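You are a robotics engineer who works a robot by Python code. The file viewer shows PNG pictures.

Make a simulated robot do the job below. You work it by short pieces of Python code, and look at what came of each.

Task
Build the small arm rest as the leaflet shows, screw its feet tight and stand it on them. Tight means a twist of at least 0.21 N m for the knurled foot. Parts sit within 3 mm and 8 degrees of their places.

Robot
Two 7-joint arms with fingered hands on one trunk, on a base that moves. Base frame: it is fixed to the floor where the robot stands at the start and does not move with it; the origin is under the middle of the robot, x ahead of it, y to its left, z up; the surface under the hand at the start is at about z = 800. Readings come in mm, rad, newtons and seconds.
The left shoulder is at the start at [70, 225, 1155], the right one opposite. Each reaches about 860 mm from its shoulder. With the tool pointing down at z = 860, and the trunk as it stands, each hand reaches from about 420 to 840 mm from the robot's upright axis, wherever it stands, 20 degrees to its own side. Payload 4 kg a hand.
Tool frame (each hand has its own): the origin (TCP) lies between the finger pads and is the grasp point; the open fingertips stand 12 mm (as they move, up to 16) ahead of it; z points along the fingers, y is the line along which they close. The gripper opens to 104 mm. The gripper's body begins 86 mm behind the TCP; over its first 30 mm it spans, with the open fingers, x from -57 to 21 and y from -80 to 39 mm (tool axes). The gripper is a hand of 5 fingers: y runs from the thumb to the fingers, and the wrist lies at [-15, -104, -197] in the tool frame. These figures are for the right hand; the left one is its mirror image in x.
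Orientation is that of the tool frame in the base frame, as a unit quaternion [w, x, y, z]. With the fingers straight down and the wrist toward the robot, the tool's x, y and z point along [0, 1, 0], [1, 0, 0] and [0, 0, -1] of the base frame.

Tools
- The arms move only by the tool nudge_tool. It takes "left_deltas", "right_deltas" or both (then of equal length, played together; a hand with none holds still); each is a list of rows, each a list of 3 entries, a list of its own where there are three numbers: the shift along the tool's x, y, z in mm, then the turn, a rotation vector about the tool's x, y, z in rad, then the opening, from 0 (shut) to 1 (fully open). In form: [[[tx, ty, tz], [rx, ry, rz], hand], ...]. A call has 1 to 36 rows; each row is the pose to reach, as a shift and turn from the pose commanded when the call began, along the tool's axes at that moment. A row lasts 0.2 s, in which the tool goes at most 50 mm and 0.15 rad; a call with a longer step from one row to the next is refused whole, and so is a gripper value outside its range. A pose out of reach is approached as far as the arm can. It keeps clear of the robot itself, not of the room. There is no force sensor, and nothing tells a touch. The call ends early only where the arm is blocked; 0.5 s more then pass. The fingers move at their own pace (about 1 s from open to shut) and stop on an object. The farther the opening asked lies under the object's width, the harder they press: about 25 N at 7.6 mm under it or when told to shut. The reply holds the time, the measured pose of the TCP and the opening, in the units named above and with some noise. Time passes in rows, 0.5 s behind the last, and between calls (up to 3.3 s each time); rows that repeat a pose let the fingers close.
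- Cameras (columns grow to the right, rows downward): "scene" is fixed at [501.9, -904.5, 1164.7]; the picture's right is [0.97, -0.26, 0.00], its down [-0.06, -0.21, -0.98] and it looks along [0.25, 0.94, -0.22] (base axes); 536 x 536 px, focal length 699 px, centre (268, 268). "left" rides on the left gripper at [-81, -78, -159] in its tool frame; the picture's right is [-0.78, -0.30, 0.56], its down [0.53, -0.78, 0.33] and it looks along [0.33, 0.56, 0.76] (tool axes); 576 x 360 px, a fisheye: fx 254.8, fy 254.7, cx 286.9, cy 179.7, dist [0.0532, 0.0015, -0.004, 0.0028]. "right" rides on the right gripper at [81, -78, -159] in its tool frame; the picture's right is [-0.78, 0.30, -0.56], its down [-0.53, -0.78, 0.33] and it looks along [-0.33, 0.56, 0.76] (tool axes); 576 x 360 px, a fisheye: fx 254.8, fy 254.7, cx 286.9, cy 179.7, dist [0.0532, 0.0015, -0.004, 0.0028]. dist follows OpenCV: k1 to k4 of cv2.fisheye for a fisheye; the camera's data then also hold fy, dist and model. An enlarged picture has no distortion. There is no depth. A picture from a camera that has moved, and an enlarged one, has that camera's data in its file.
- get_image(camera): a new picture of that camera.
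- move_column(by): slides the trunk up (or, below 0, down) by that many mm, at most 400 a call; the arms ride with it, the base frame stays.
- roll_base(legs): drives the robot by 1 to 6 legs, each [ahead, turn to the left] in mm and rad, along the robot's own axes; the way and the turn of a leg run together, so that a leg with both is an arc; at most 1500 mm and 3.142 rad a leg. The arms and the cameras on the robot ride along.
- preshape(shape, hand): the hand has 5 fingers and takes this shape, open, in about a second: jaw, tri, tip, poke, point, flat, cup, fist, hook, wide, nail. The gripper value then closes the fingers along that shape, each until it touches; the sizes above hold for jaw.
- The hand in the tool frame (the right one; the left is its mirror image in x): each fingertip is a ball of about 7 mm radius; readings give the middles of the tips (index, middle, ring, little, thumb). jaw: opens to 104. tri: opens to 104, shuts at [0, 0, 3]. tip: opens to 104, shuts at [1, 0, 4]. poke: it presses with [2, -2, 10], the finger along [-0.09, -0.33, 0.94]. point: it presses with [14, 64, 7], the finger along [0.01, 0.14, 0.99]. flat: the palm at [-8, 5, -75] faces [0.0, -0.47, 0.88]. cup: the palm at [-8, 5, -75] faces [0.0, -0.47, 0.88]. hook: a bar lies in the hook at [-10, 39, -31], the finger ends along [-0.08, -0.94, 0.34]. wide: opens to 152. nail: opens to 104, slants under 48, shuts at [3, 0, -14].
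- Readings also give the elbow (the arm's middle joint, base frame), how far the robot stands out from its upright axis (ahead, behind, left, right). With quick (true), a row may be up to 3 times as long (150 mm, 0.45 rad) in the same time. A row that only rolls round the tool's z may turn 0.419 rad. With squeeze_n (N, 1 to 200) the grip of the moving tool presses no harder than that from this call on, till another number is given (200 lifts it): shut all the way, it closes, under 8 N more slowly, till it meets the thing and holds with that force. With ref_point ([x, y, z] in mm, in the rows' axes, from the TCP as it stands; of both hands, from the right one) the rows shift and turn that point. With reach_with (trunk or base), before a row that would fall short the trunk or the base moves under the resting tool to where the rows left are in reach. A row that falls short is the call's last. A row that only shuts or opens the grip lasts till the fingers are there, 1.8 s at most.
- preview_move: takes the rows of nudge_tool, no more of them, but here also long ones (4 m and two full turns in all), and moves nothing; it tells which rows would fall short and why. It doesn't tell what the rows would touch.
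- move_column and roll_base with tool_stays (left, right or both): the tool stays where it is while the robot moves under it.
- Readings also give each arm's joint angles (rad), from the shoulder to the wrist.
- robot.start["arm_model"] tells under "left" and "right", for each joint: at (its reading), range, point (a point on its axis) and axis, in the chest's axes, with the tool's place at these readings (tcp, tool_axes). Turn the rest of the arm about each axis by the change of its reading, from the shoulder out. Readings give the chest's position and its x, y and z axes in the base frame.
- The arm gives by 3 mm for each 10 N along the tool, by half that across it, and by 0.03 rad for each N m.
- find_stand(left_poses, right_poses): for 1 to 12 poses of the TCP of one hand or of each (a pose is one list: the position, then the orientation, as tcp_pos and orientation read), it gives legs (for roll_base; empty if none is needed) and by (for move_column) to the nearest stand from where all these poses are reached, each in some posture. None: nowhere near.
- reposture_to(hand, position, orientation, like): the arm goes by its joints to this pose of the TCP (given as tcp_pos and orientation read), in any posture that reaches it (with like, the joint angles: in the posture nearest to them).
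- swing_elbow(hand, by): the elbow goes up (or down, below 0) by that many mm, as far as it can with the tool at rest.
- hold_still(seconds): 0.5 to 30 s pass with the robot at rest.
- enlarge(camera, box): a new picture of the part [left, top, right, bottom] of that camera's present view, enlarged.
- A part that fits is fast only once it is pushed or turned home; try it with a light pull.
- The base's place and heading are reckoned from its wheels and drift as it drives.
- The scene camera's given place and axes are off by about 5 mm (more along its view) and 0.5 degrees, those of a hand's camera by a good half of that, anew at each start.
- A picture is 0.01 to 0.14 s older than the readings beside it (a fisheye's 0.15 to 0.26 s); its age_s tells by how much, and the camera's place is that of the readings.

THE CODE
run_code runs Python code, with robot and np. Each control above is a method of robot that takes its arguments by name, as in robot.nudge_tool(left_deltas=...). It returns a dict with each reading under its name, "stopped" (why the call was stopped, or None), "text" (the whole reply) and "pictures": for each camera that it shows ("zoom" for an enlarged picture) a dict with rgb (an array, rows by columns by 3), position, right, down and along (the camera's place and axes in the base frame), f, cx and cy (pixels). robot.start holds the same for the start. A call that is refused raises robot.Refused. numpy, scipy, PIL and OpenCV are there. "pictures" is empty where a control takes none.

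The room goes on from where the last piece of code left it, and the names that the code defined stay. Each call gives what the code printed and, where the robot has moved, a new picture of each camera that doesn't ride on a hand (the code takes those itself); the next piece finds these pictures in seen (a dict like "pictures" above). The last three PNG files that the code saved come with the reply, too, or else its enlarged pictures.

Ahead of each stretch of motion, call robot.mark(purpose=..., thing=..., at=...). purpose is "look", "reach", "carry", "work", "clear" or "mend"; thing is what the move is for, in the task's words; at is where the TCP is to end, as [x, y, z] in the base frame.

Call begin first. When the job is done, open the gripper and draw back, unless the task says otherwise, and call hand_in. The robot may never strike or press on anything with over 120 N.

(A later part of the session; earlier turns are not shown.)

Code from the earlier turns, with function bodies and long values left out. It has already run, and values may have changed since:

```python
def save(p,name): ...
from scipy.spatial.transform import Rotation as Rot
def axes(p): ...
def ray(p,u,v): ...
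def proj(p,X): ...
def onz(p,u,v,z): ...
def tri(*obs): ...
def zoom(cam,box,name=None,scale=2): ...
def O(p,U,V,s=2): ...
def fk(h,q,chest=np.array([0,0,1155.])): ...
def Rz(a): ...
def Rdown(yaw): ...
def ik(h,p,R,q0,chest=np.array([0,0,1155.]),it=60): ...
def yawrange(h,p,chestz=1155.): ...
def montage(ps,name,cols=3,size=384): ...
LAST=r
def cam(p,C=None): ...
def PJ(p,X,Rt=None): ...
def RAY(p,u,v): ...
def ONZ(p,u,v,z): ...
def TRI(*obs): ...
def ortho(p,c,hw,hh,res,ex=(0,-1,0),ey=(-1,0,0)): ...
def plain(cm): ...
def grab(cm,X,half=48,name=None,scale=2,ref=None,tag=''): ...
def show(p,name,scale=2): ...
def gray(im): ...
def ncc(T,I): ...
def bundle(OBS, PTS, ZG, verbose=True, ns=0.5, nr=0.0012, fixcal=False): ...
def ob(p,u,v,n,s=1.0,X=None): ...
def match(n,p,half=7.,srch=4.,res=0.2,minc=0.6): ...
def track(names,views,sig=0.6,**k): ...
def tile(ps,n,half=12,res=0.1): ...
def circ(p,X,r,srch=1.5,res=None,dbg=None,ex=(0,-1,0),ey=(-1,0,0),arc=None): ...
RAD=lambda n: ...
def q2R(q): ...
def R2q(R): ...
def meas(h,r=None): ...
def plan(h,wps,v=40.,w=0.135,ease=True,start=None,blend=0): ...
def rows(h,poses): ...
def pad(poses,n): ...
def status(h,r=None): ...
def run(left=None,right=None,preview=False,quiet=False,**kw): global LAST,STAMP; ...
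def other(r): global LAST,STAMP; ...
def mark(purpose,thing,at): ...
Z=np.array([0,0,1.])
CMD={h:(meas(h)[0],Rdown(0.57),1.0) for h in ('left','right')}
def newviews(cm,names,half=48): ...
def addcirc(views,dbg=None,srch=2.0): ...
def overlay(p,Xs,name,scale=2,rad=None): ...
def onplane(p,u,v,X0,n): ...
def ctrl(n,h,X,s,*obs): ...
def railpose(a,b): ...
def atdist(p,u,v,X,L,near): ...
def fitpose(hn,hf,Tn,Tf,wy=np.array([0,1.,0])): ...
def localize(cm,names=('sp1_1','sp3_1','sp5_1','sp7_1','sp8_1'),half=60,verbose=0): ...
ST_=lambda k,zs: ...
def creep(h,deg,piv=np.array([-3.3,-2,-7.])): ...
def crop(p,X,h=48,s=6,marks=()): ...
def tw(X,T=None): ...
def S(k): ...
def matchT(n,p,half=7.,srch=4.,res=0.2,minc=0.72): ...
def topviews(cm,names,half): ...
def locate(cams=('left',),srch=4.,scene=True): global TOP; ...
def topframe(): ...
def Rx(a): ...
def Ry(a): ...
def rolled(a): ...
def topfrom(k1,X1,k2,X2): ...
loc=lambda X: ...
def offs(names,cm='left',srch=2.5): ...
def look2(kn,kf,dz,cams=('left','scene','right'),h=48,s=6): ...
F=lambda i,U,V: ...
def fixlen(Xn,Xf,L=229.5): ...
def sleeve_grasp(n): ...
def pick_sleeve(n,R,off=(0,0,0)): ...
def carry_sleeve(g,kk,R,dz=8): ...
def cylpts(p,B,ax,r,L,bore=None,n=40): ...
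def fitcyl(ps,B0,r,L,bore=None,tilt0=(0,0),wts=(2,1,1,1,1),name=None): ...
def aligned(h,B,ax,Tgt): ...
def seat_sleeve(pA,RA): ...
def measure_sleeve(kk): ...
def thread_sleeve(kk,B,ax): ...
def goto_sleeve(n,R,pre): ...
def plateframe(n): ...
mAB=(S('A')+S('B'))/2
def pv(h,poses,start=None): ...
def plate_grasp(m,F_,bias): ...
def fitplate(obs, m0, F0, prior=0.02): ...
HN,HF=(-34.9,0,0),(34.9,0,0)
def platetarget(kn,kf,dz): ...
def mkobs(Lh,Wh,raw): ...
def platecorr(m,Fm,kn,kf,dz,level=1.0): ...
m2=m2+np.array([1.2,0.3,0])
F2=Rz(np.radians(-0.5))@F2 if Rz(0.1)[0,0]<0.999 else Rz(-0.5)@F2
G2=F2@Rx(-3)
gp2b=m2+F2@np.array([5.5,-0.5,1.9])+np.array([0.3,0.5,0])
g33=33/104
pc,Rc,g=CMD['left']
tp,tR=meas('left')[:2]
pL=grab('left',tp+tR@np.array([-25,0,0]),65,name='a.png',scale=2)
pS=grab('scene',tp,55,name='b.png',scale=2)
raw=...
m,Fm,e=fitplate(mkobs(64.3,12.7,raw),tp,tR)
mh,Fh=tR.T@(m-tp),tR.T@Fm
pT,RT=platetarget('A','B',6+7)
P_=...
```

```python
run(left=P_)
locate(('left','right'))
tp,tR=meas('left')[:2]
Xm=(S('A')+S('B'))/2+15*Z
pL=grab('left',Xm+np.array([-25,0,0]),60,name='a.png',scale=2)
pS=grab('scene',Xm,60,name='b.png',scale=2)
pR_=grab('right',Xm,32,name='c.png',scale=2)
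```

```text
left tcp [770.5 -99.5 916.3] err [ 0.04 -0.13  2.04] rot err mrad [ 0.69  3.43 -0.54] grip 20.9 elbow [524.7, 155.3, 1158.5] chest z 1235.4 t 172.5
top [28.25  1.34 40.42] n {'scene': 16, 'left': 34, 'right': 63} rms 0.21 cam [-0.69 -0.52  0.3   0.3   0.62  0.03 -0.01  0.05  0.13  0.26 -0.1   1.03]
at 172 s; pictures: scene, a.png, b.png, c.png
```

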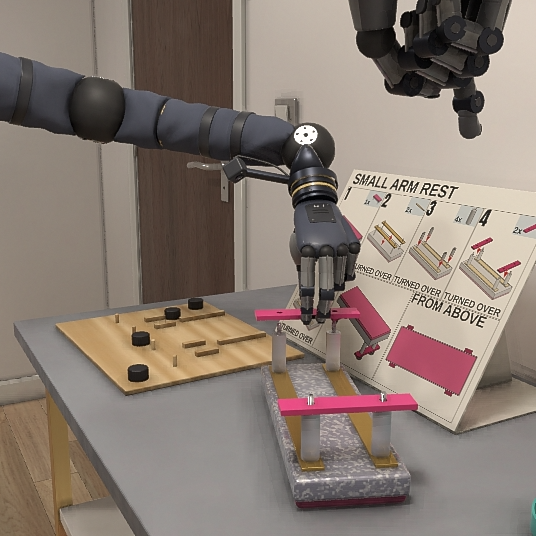

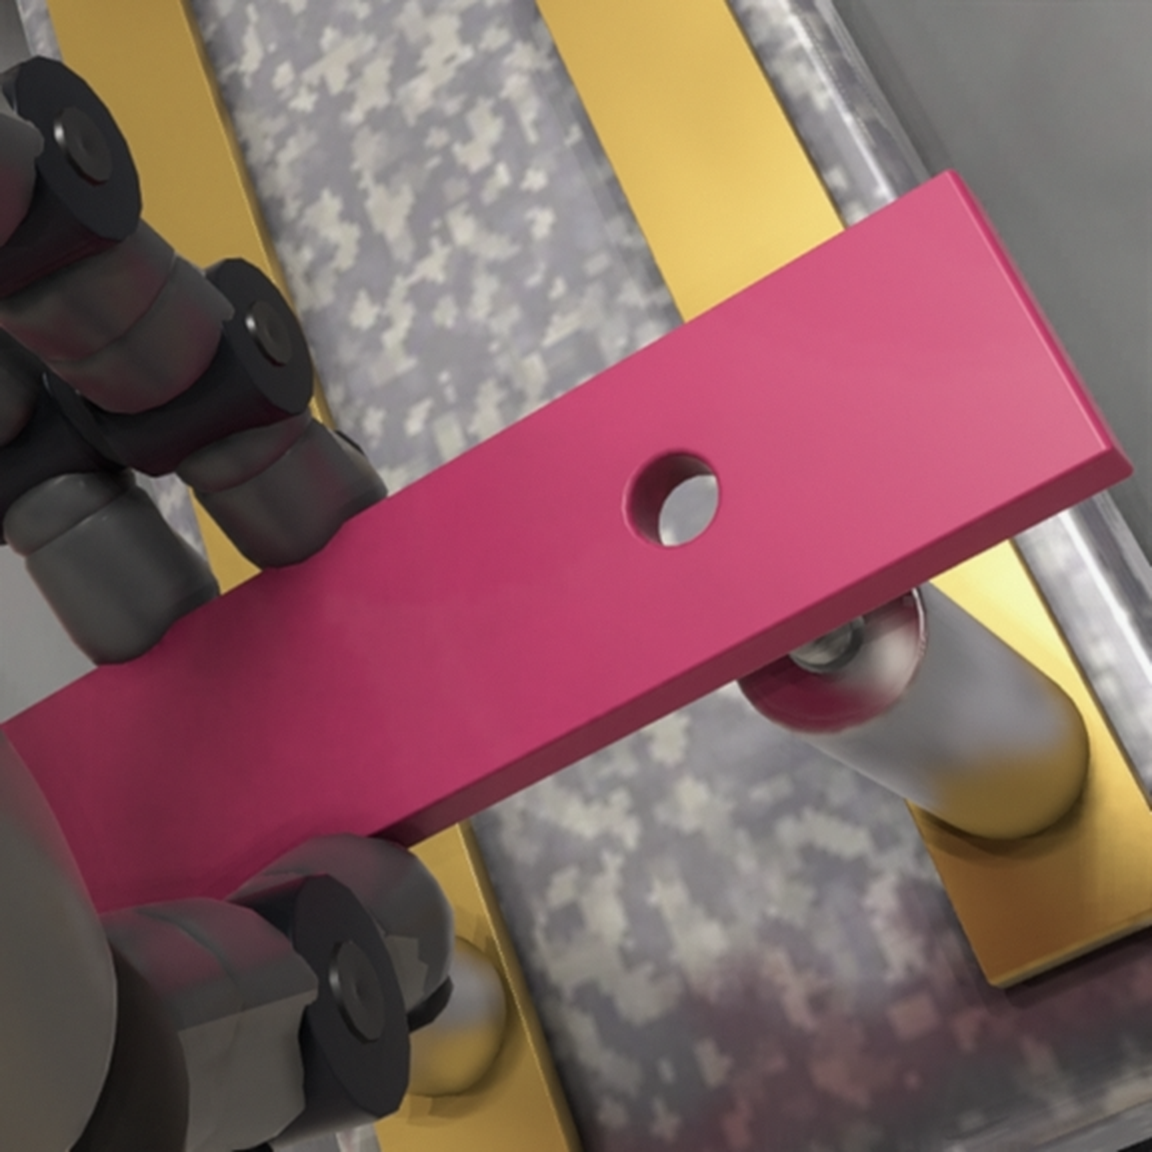

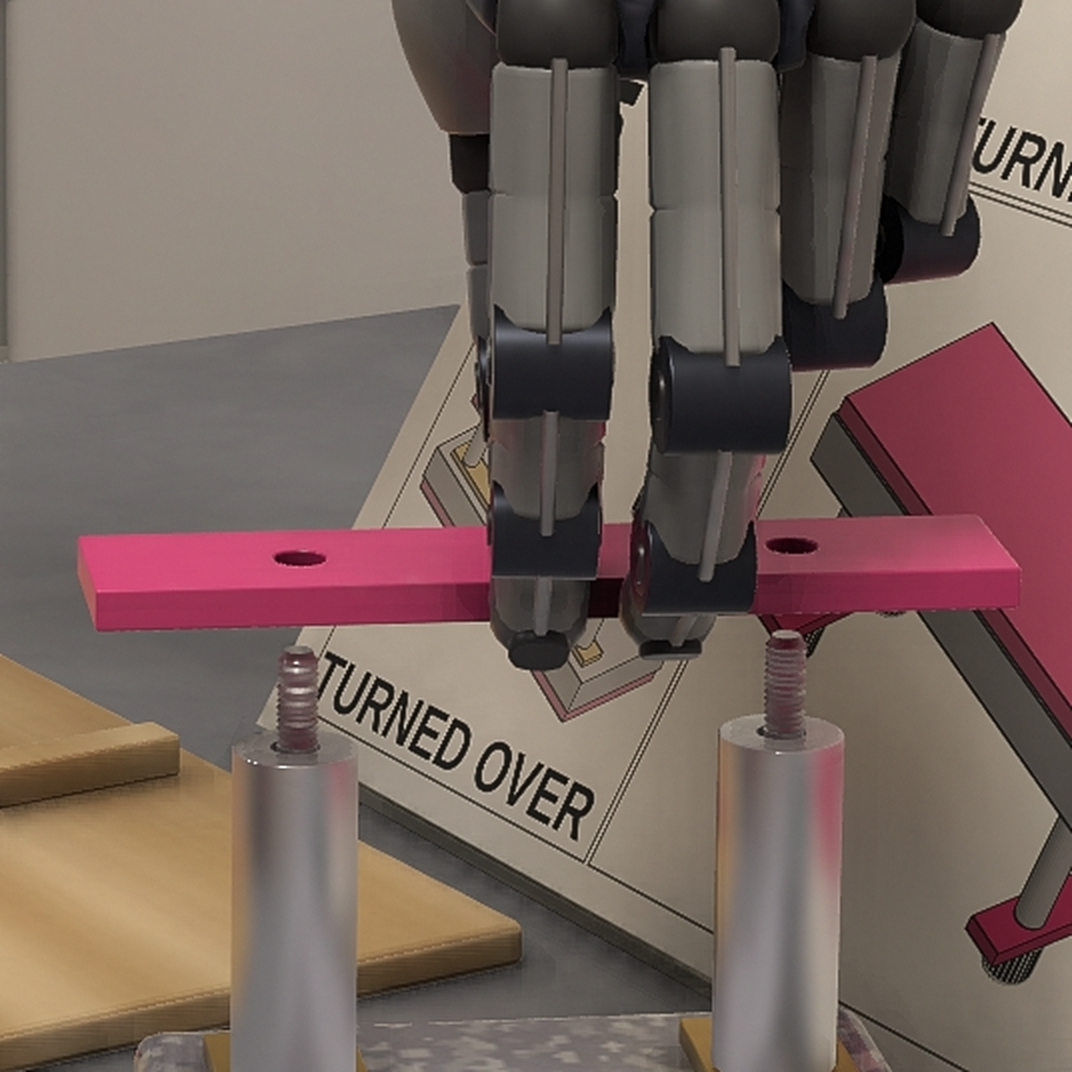

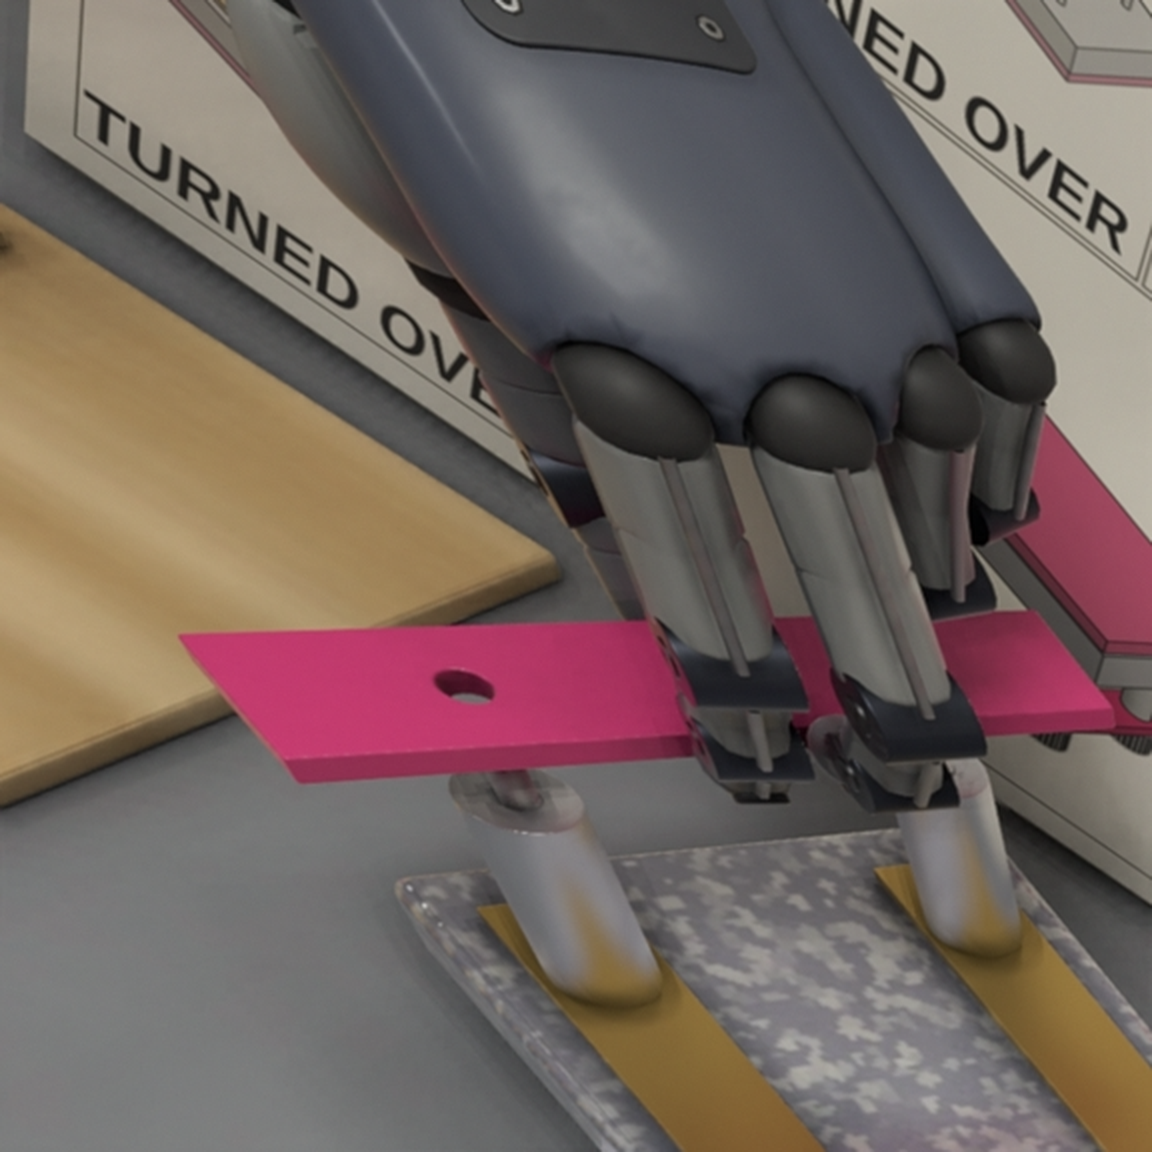

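```python
raw=[('h',-1,O(pL,671,499)),('c',(-1,1,0),O(pL,950,170)),('c',(-1,-1,0),O(pL,1110,445)),('c',(-1,-1,6),O(pL,1134,473)),
 ('e',(1,0),O(pL,0,722)),('e',(1,0),O(pL,388,495)),('e',(-1,6),O(pL,412,848)),('e',(-1,6),O(pL,738,682)),
 ('h',-1,O(pS,300,558)),('h',1,O(pS,792,545)),('c',(-1,-1,0),O(pS,79,536)),('c',(-1,1,0),O(pS,97,593)),('c',(1,-1,0),O(pS,978,514)),('c',(1,1,0),O(pS,1020,569)),('c',(-1,1,6),O(pS,97,631)),('c',(1,1,6),O(pS,1019,606)),
 ('h',-1,O(pR_,464,685)),('c',(-1,1,0),O(pR_,284,760)),('c',(-1,-1,0),O(pR_,178,635)),('c',(-1,1,6),O(pR_,299,783)),('c',(1,-1,0),O(pR_,1034,610)),('c',(1,1,6),O(pR_,1115,729))]
for sel in (raw[8:],raw):
    m,Fm,e=fitplate(mkobs(64.3,12.7,sel),tp,tR); print(np.sqrt((e**2).mean()),m+Fm@HN-S('A'),m+Fm@HF-S('B'),Fm[2])
print(PJ(pS,S('A'))*2,PJ(pS,S('B'))*2)
```

```text
0.276982034830867 [-0.52 -1.83 14.18] [-0.55 -2.5  14.26] [ 0.   -0.02 -1.  ]
0.32732457791975356 [-0.96 -2.94 14.84] [-0.92 -3.11 14.61] [-0.   -0.02 -1.  ]
[298.75 650.93] [785.95 635.7 ]
at 172 s; pictures: none, as the robot has not moved
```

```python
pT,RT=platecorr(m,Fm,'A','B',7.7)
pc,Rc,g=CMD['left']
mid=pT.copy(); mid[2]=(pc[2]+pT[2])/2+1
run(left=[(mid,RT,0.0),(pT,RT,0.0),(pT,RT,0.0)])
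locate(('left','right'))
tp,tR=meas('left')[:2]
Xm=(S('A')+S('B'))/2+8*Z
pL=grab('left',Xm+np.array([-25,0,0]),60,name='a.png',scale=2)
pS=grab('scene',Xm,60,name='b.png',scale=2)
pR_=grab('right',Xm,32,name='c.png',scale=2)
```

```text
corr deg [-1.3  -0.01  0.14] shift [ 0.94  3.02 -7.03]
left tcp [770.2 -95.6 909.5] err [-1.21  0.75  2.24] rot err mrad [ 3.22  0.64 -0.9 ] grip 21.8 elbow [525.9, 156.0, 1154.0] chest z 1235.4 t 173.1
top [28.24  1.35 40.51] n {'scene': 16, 'left': 34, 'right': 63} rms 0.34 cam [ 0.17 -1.06  1.86 -0.18 -0.86 -0.07 -0.04 -0.04  0.21  0.33 -0.13  1.1 ]
at 173 s; pictures: scene, a.png, b.png, c.png
```

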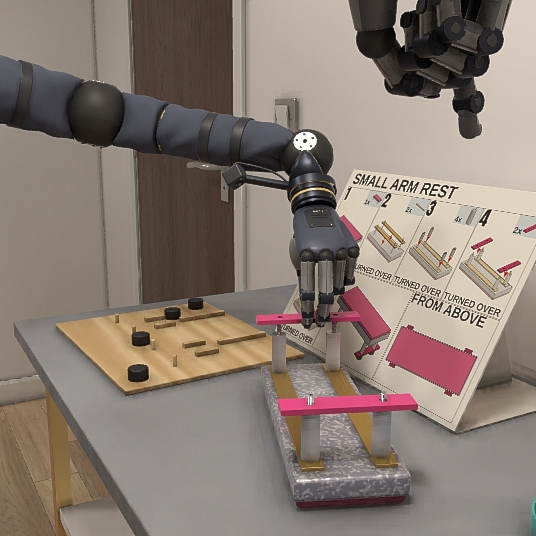

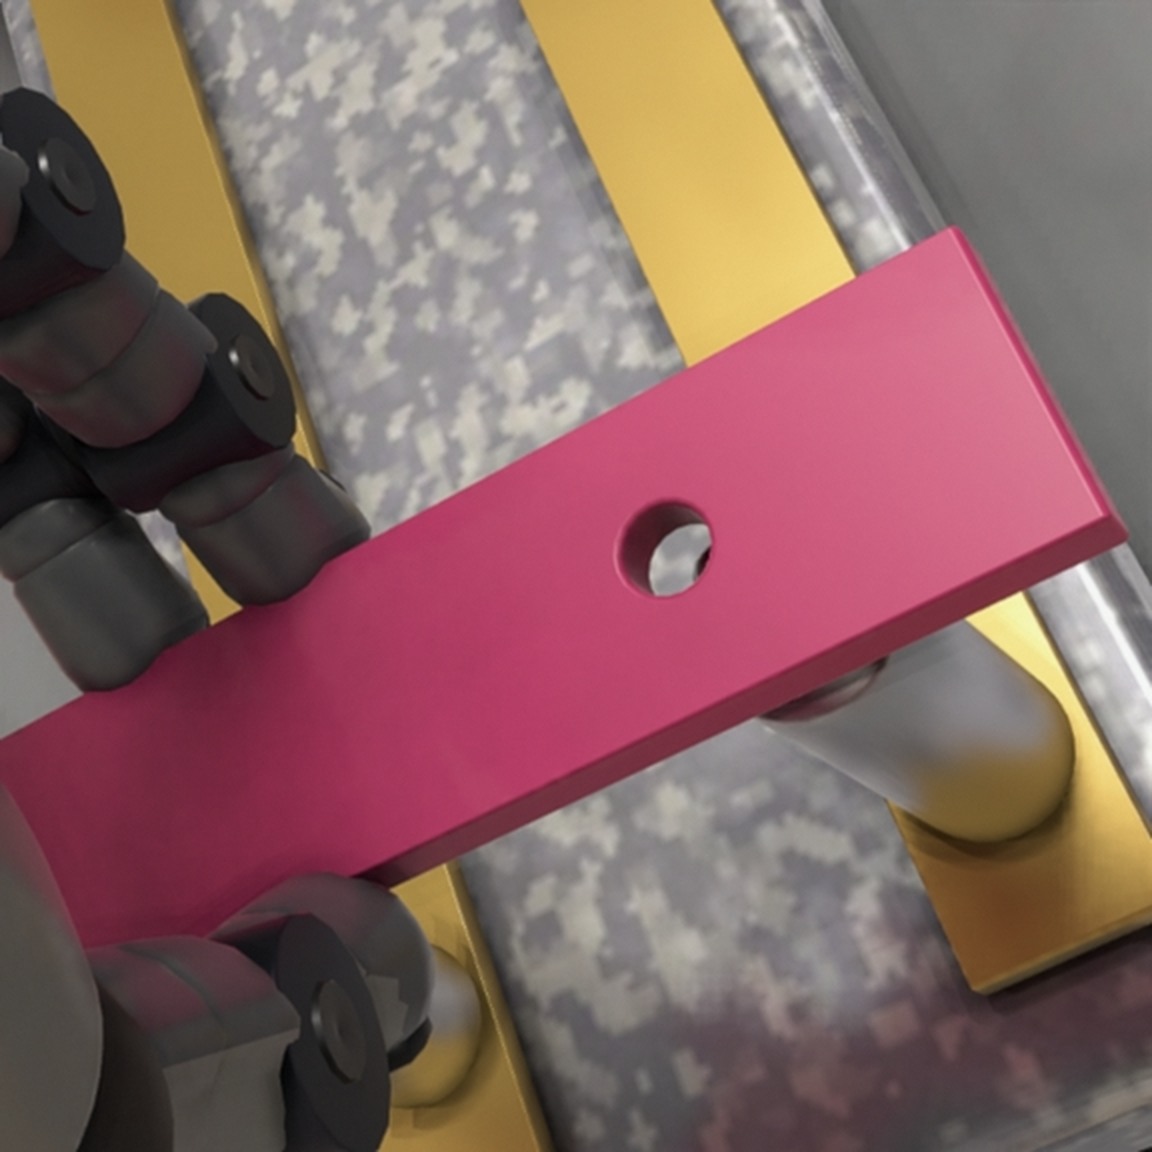

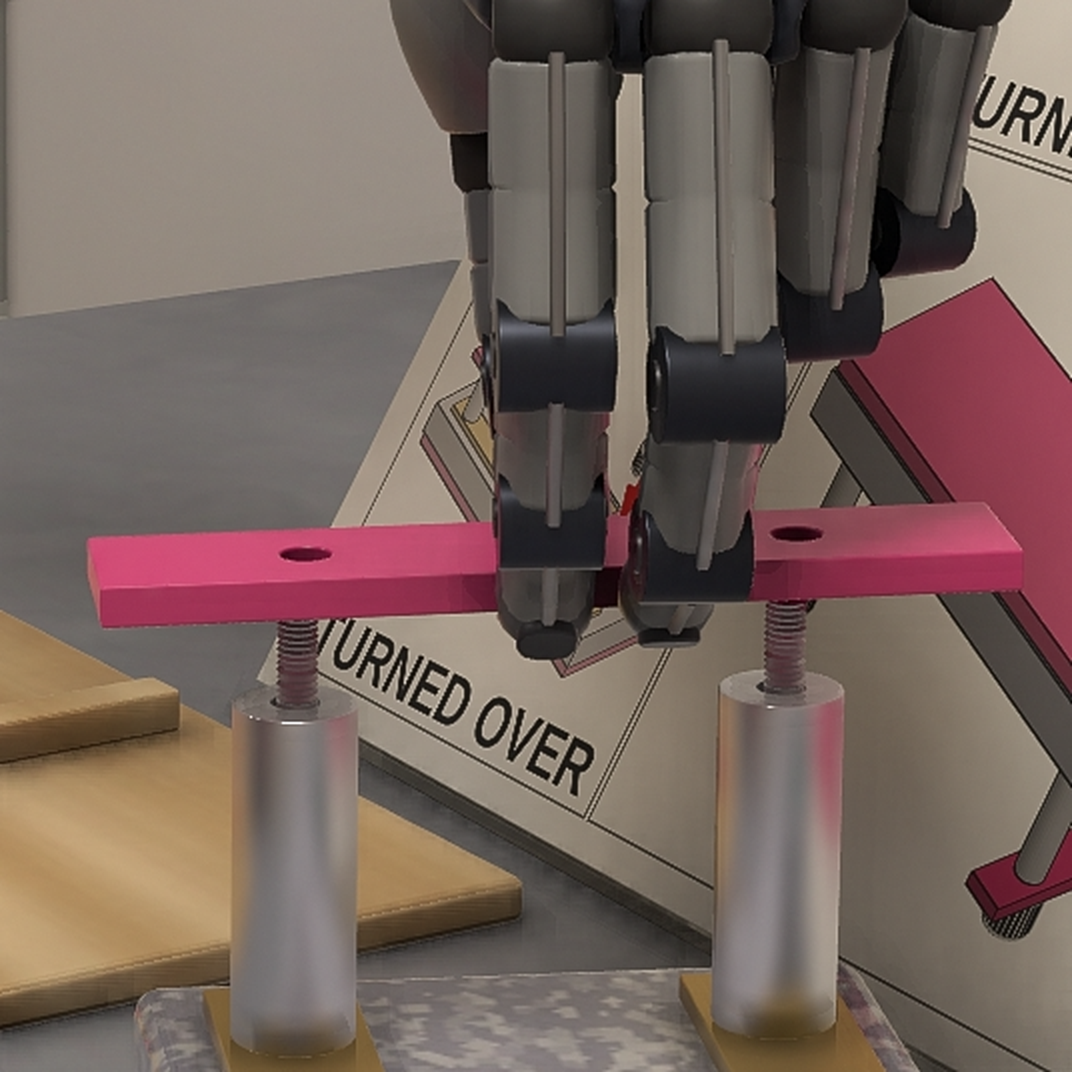

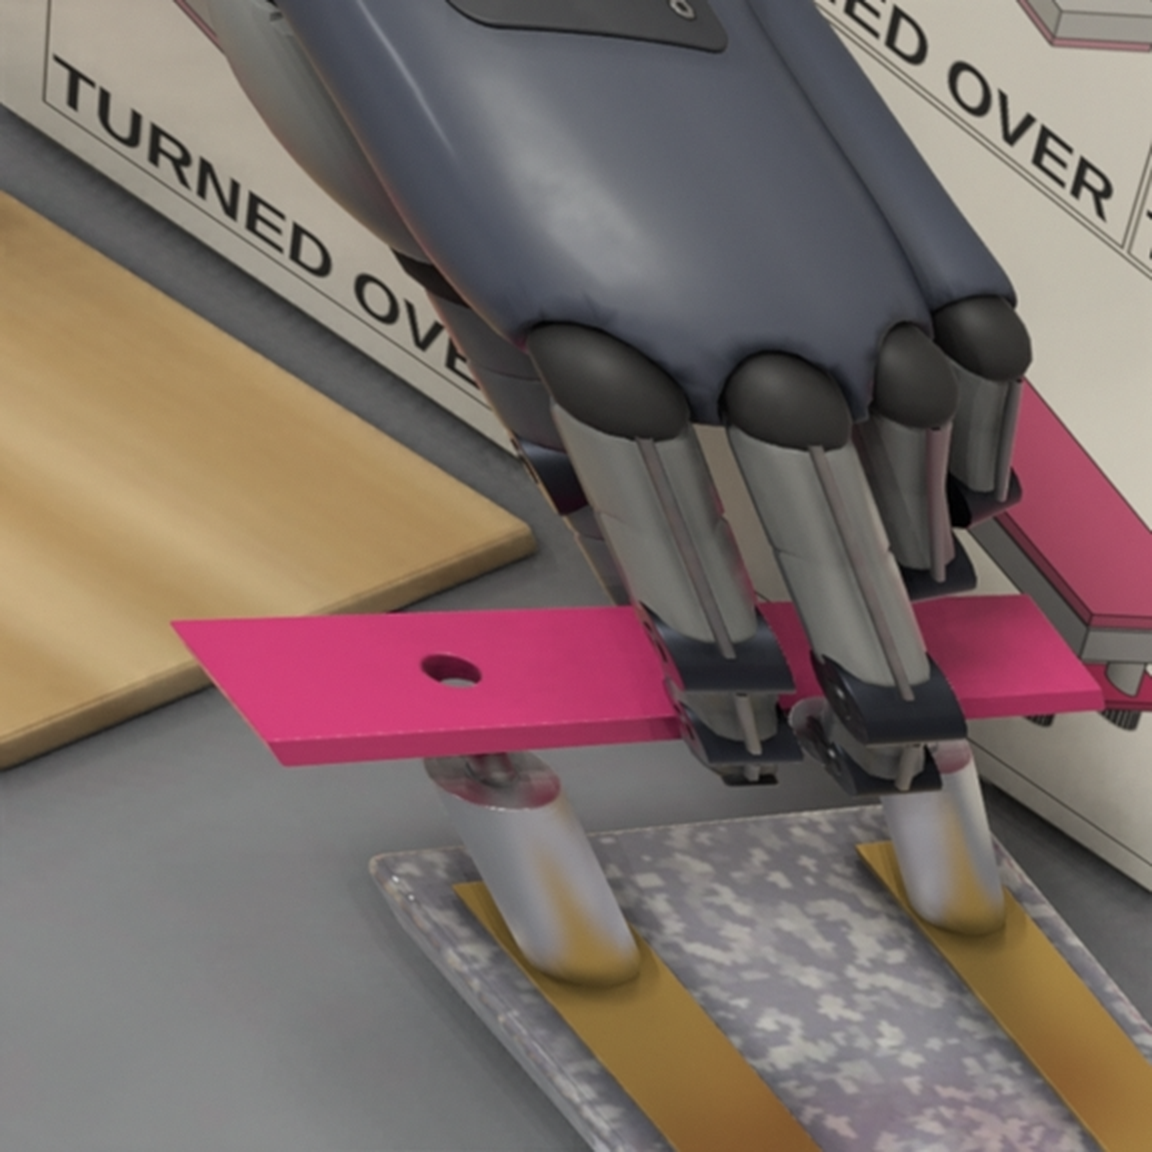

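```python
raw=[('h',-1,O(pL,664,548)),('c',(-1,1,0),O(pL,953,226)),('c',(-1,-1,0),O(pL,1108,513)),('c',(-1,-1,6),O(pL,1129,540)),
 ('e',(1,0),O(pL,0,738)),('e',(1,0),O(pL,371,537)),('e',(-1,6),O(pL,392,886)),('e',(-1,6),O(pL,758,717)),
 ('h',-1,O(pS,306,553)),('h',1,O(pS,798,533)),('c',(-1,-1,0),O(pS,87,538)),('c',(-1,1,0),O(pS,102,590)),('c',(1,-1,0),O(pS,986,502)),('c',(1,1,0),O(pS,1023,552)),('c',(-1,1,6),O(pS,102,628)),('c',(1,1,6),O(pS,1022,590)),
 ('h',-1,O(pR_,451,669)),('c',(-1,1,0),O(pR_,269,742)),('c',(-1,-1,0),O(pR_,170,622)),('c',(-1,1,6),O(pR_,283,766)),('c',(1,-1,0),O(pR_,1027,593)),('c',(1,1,6),O(pR_,1103,710))]
for sel in (raw[8:],raw):
    m,Fm,e=fitplate(mkobs(64.3,12.7,sel),tp,tR); print(np.sqrt((e**2).mean()),m+Fm@HN-S('A'),m+Fm@HF-S('B'),Fm[2])
print(LAST['left_fingertips'])
```

```text
0.3126461562975292 [1.95 3.09 6.67] [1.63 0.79 8.34] [ 0.02  0.   -1.  ]
0.4554686862320296 [1.11 0.64 8.16] [ 0.9  -1.11  9.39] [ 0.02  0.   -1.  ]
[[-7.8, 14.7, 3.9], [9.1, 16.5, 2.6], [25.3, -4.2, -66.2], [37.0, -4.9, -70.8], [0.6, -19.8, 3.1]]
at 173 s; pictures: none, as the robot has not moved
```

```python
locate(('left','right'))
pL=grab('left',Xm+np.array([-25,0,0]),60,name='a.png',scale=2)
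pS=grab('scene',Xm,60,name='b.png',scale=2)
pR_=grab('right',Xm,32,name='c.png',scale=2)
print(pL['age_s'],pS['age_s'],pR_['age_s'])
```

```text
top [28.24  1.35 40.54] n {'scene': 16, 'left': 34, 'right': 64} rms 0.32 cam [ 0.24 -1.04  1.62 -0.67 -0.8  -0.19 -0.06 -0.05  0.23  0.32 -0.12  1.1 ]
0.213 0.105 0.185
at 173 s; pictures: a.png, b.png, c.png
```

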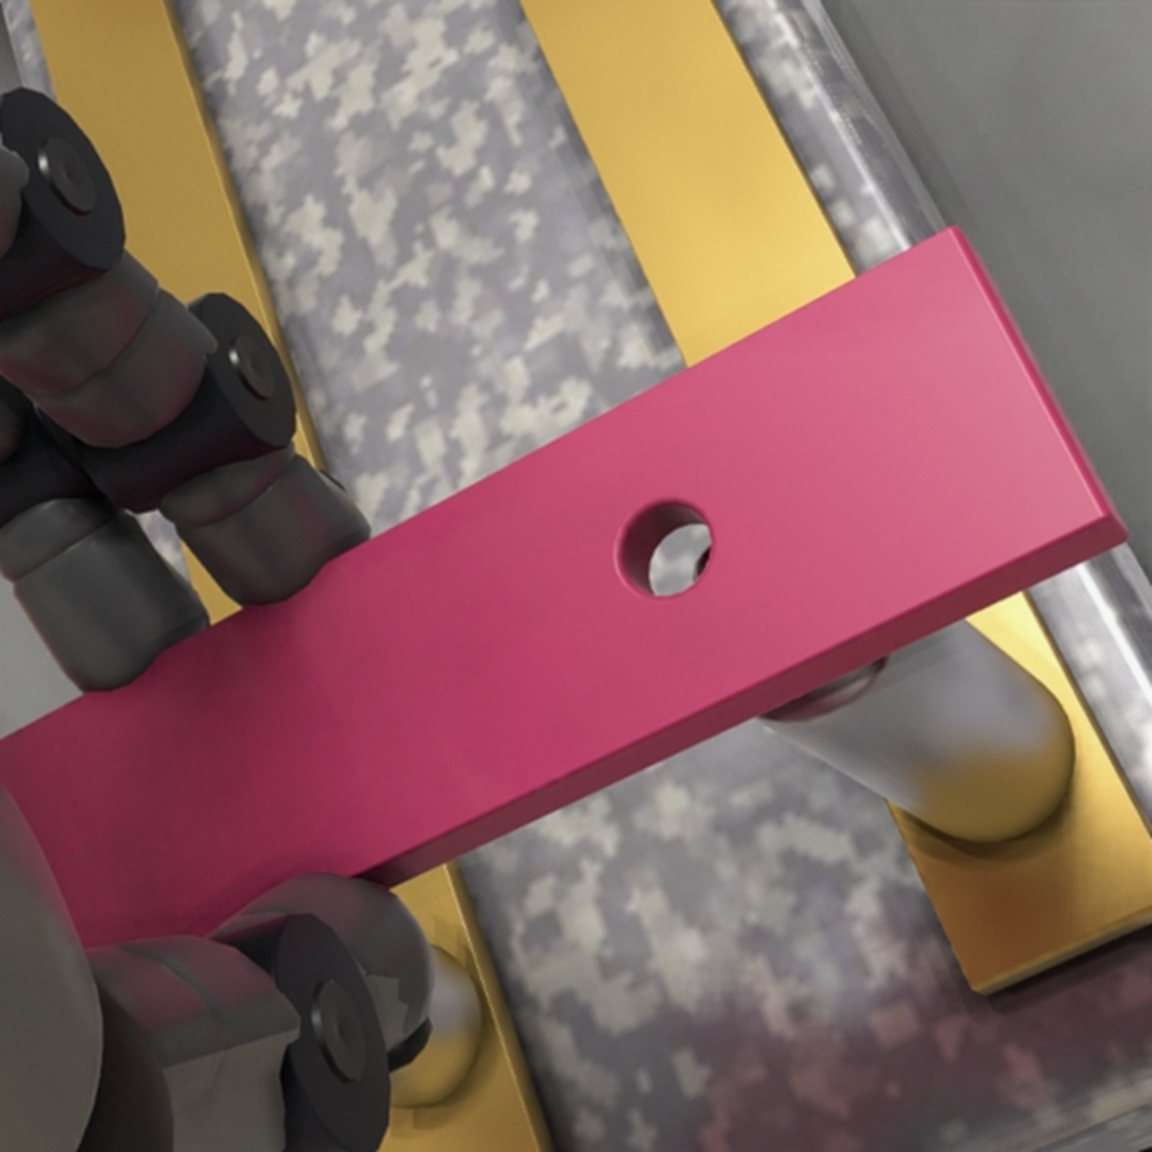

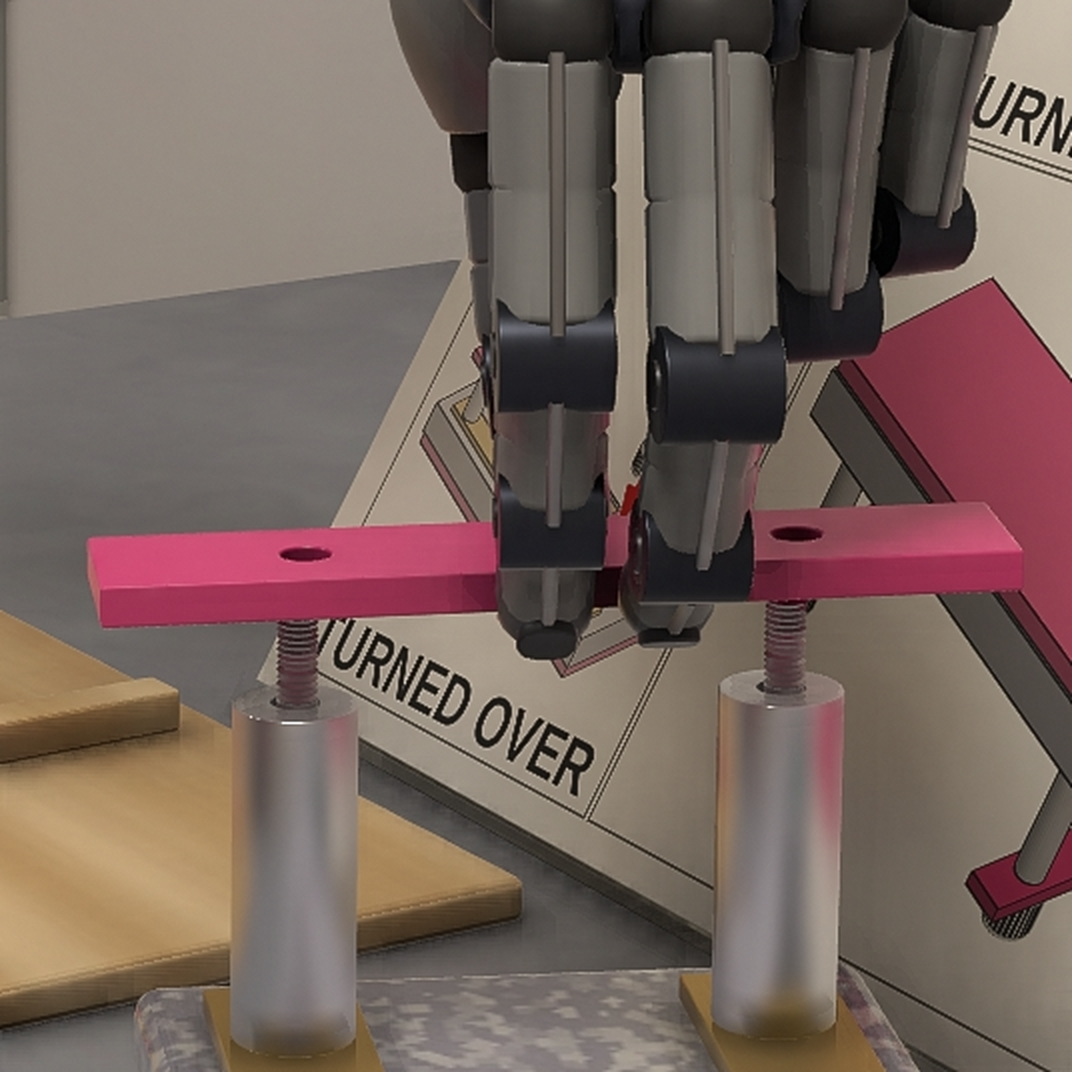

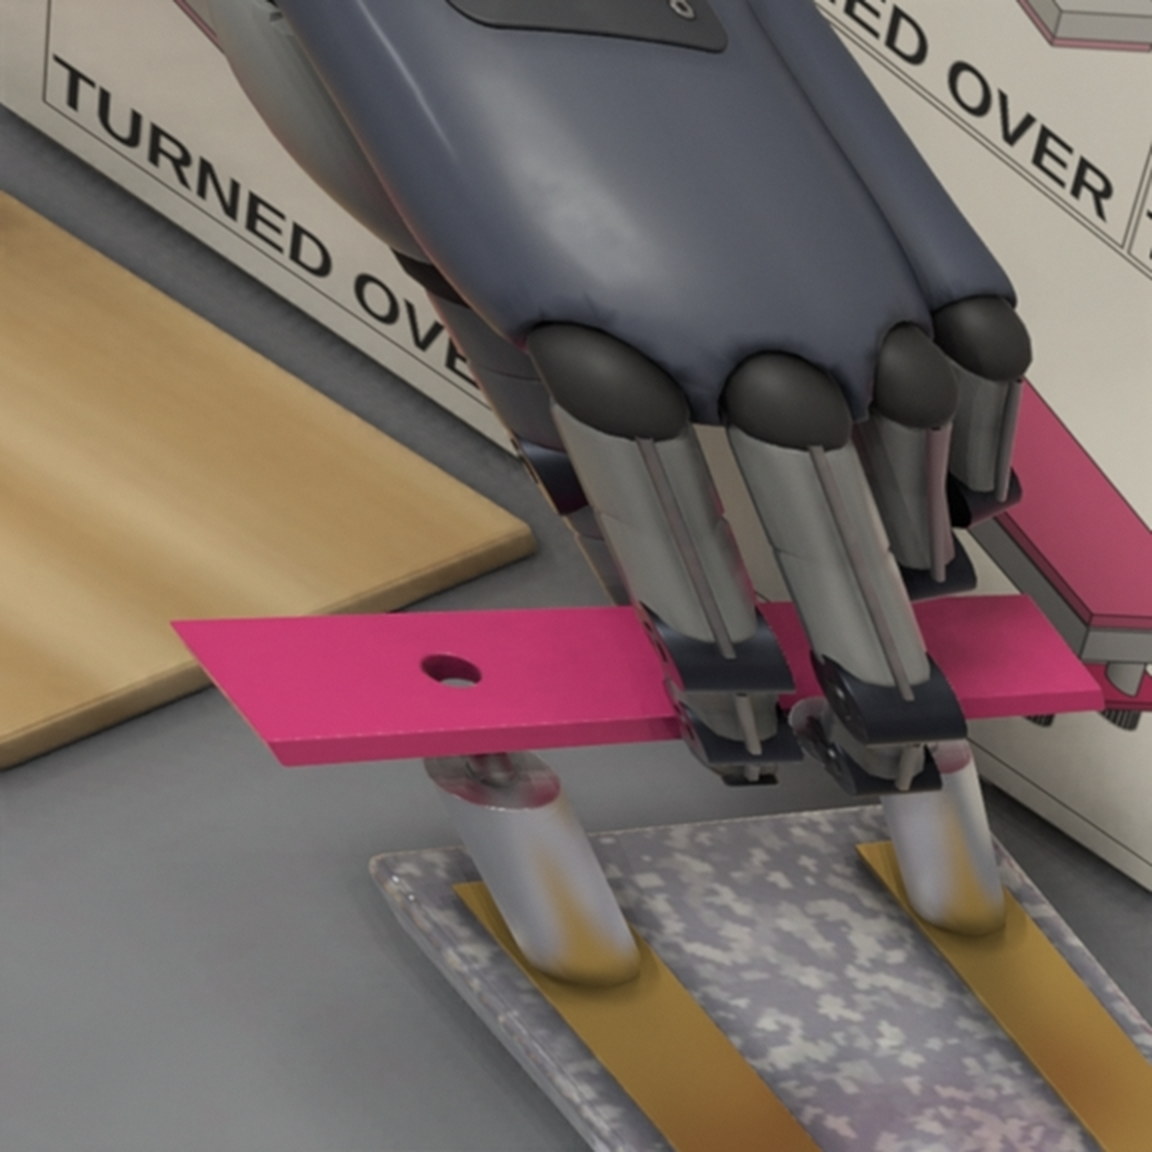

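```python
other(robot.hold_still(seconds=0.5))
locate(('left','right'))
tp,tR=meas('left')[:2]
pL=grab('left',Xm+np.array([-25,0,0]),60,name='a.png',scale=2)
pS=grab('scene',Xm,60,name='b.png',scale=2)
pR_=grab('right',Xm,32,name='c.png',scale=2)
```

```text
top [28.25  1.36 40.42] n {'scene': 16, 'left': 34, 'right': 63} rms 0.29 cam [ 0.01 -1.61 -0.21  0.94 -0.16  0.69 -0.06 -0.09  0.18  0.16 -0.05  0.94]
at 174 s; pictures: scene, a.png, b.png, c.png
```

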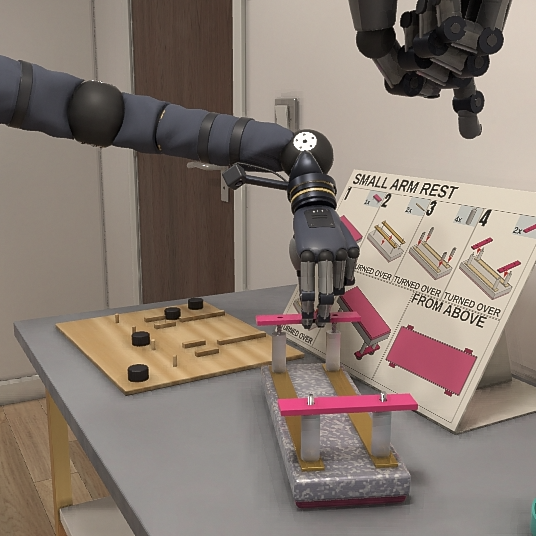

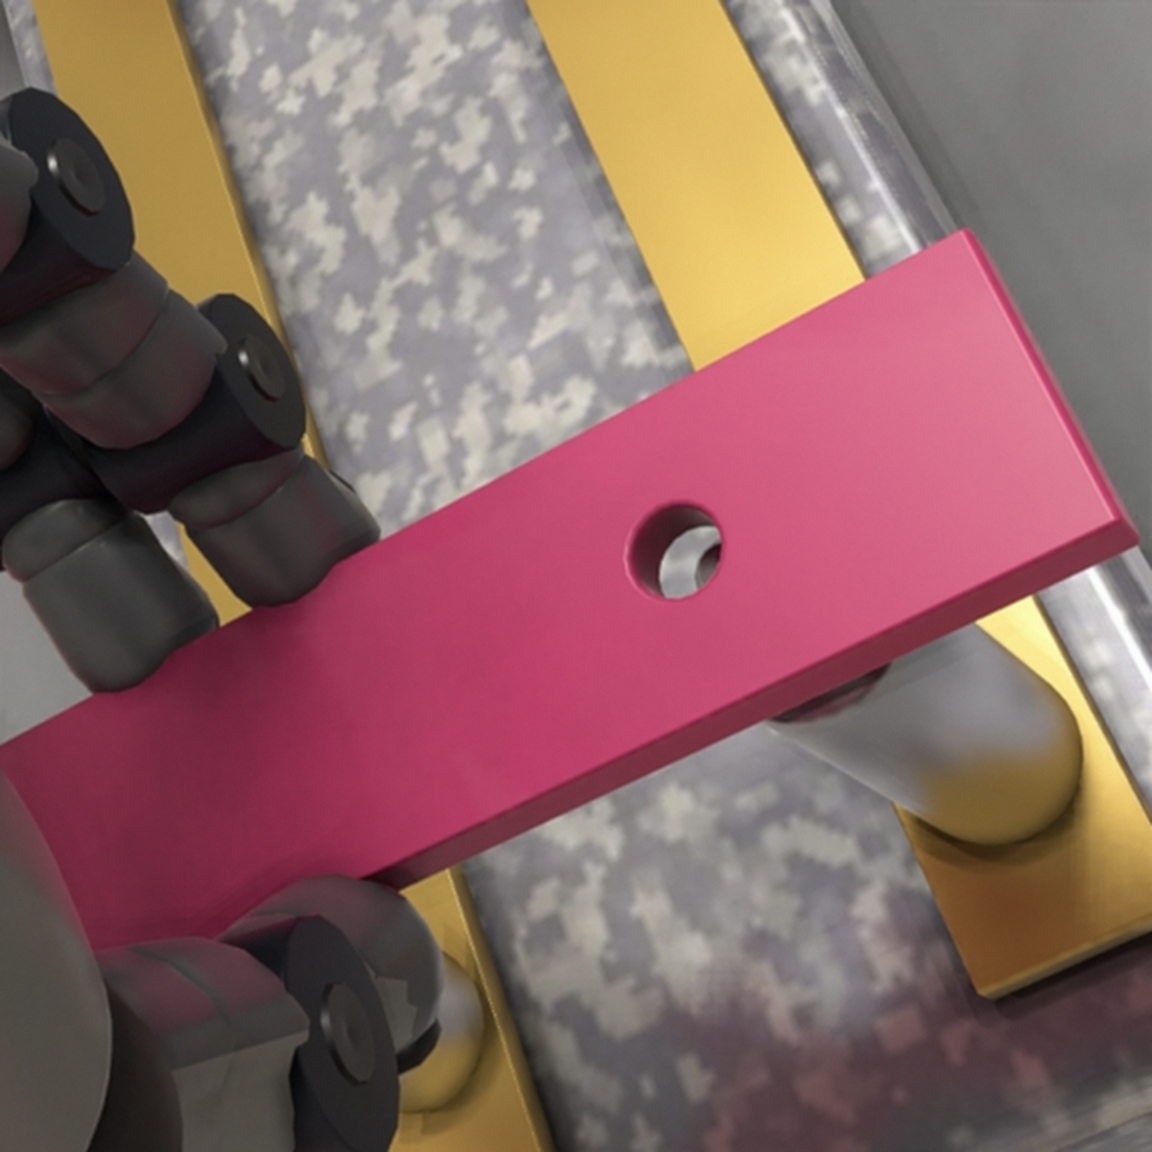

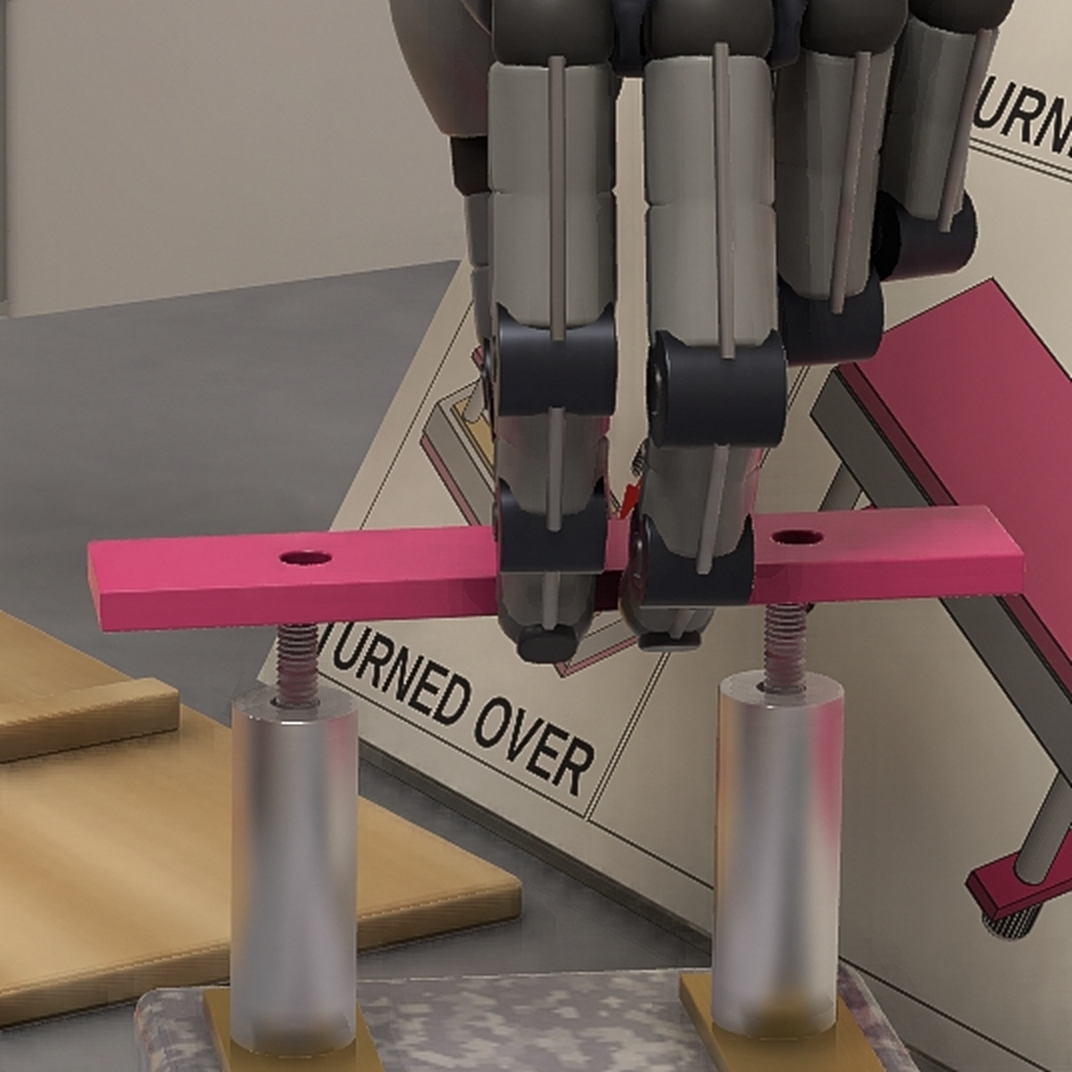

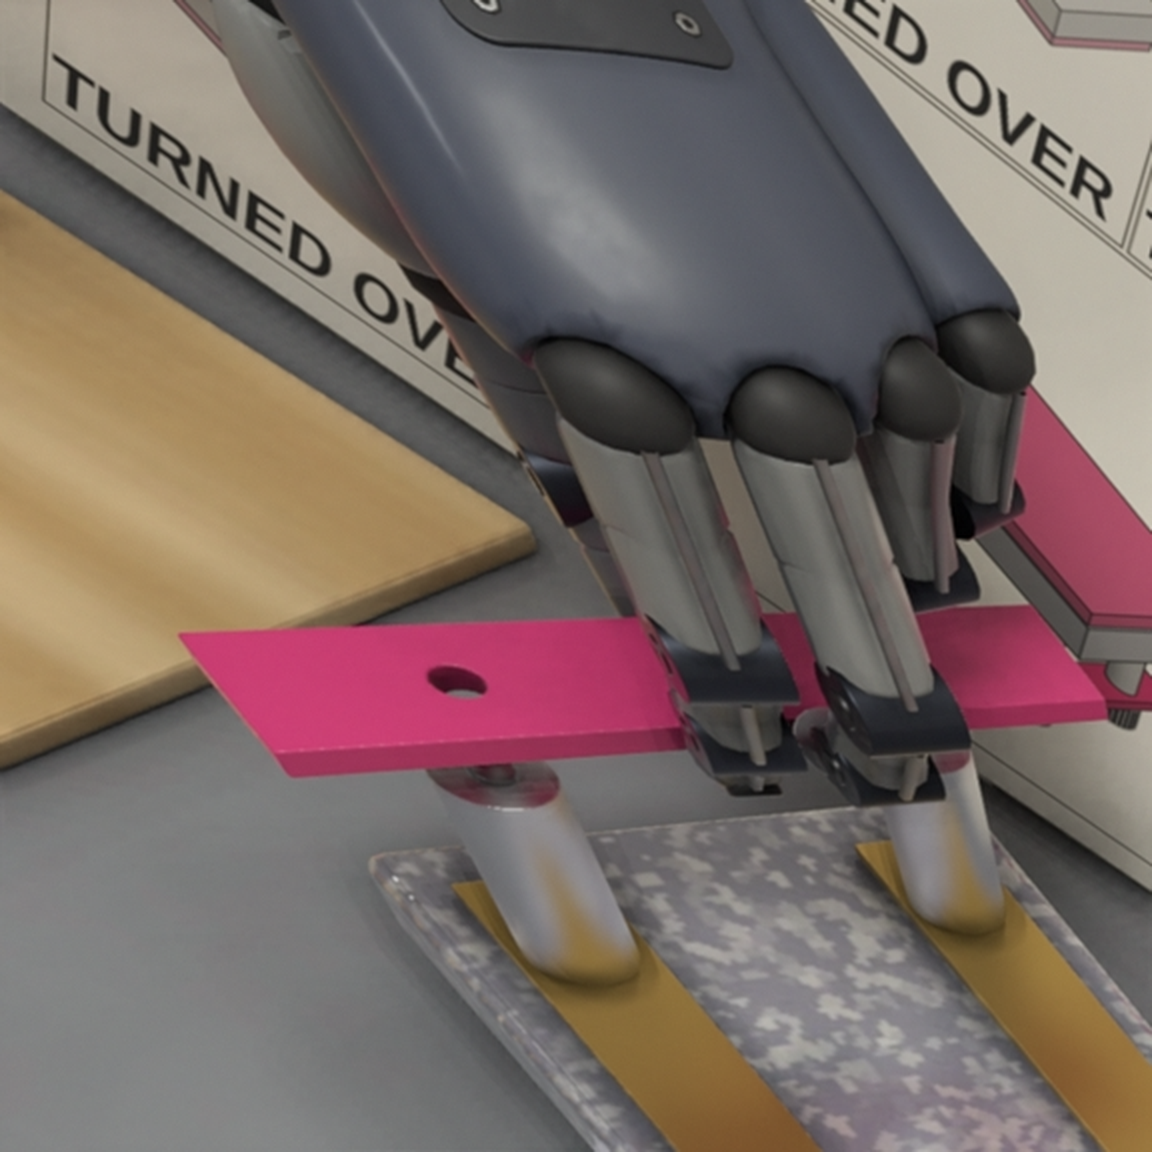

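```python
raw=[('h',-1,O(pL,675,551)),('c',(-1,1,0),O(pL,965,228)),('c',(-1,-1,0),O(pL,1120,517)),('c',(-1,-1,6),O(pL,1140,544)),
 ('e',(1,0),O(pL,0,745)),('e',(1,0),O(pL,381,540)),('e',(-1,6),O(pL,402,890)),('e',(-1,6),O(pL,766,721)),
 ('h',-1,O(pS,306,557)),('h',1,O(pS,798,537)),('c',(-1,-1,0),O(pS,88,542)),('c',(-1,1,0),O(pS,103,594)),('c',(1,-1,0),O(pS,987,506)),('c',(1,1,0),O(pS,1024,556)),('c',(-1,1,6),O(pS,103,632)),('c',(1,1,6),O(pS,1023,594)),
 ('h',-1,O(pR_,457,681)),('c',(-1,1,0),O(pR_,276,754)),('c',(-1,-1,0),O(pR_,177,634)),('c',(-1,1,6),O(pR_,290,778)),('c',(1,-1,0),O(pR_,1031,604)),('c',(1,1,6),O(pR_,1107,719))]
for sel in (raw[8:],raw):
    m,Fm,e=fitplate(mkobs(64.3,12.7,sel),tp,tR); print(np.sqrt((e**2).mean()),m+Fm@HN-S('A'),m+Fm@HF-S('B'),Fm[2])
```

```text
0.22366535376805788 [1.08 0.21 6.97] [ 0.81 -1.84  8.48] [ 0.02  0.01 -1.  ]
0.22320162525672027 [1.   0.25 6.93] [ 0.75 -1.7   8.41] [ 0.02  0.01 -1.  ]
at 174 s; pictures: none, as the robot has not moved
```

```python
pT,RT=platecorr(m,Fm,'A','B',7.6)
run(left=[(pT,RT,0.0),(pT,RT,0.0)]+[(pT-Z*z_,RT,0.0) for z_ in (1.5,3,5,7,8,8)])
Xm=(S('A')+S('B'))/2
pL=grab('left',Xm+np.array([-25,0,0]),60,name='a.png',scale=2)
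pS=grab('scene',Xm,60,name='b.png',scale=2)
```

```text
corr deg [0.86 1.1  1.62] shift [-0.88  0.72 -0.07]
left tcp [771.  -95.5 899.9] err [ 0.47 -0.04  0.83] rot err mrad [ 1.26 -0.19  2.3 ] grip 21.3 elbow [524.7, 155.4, 1152.0] chest z 1235.4 t 175.6
at 176 s; pictures: scene, a.png, b.png
```

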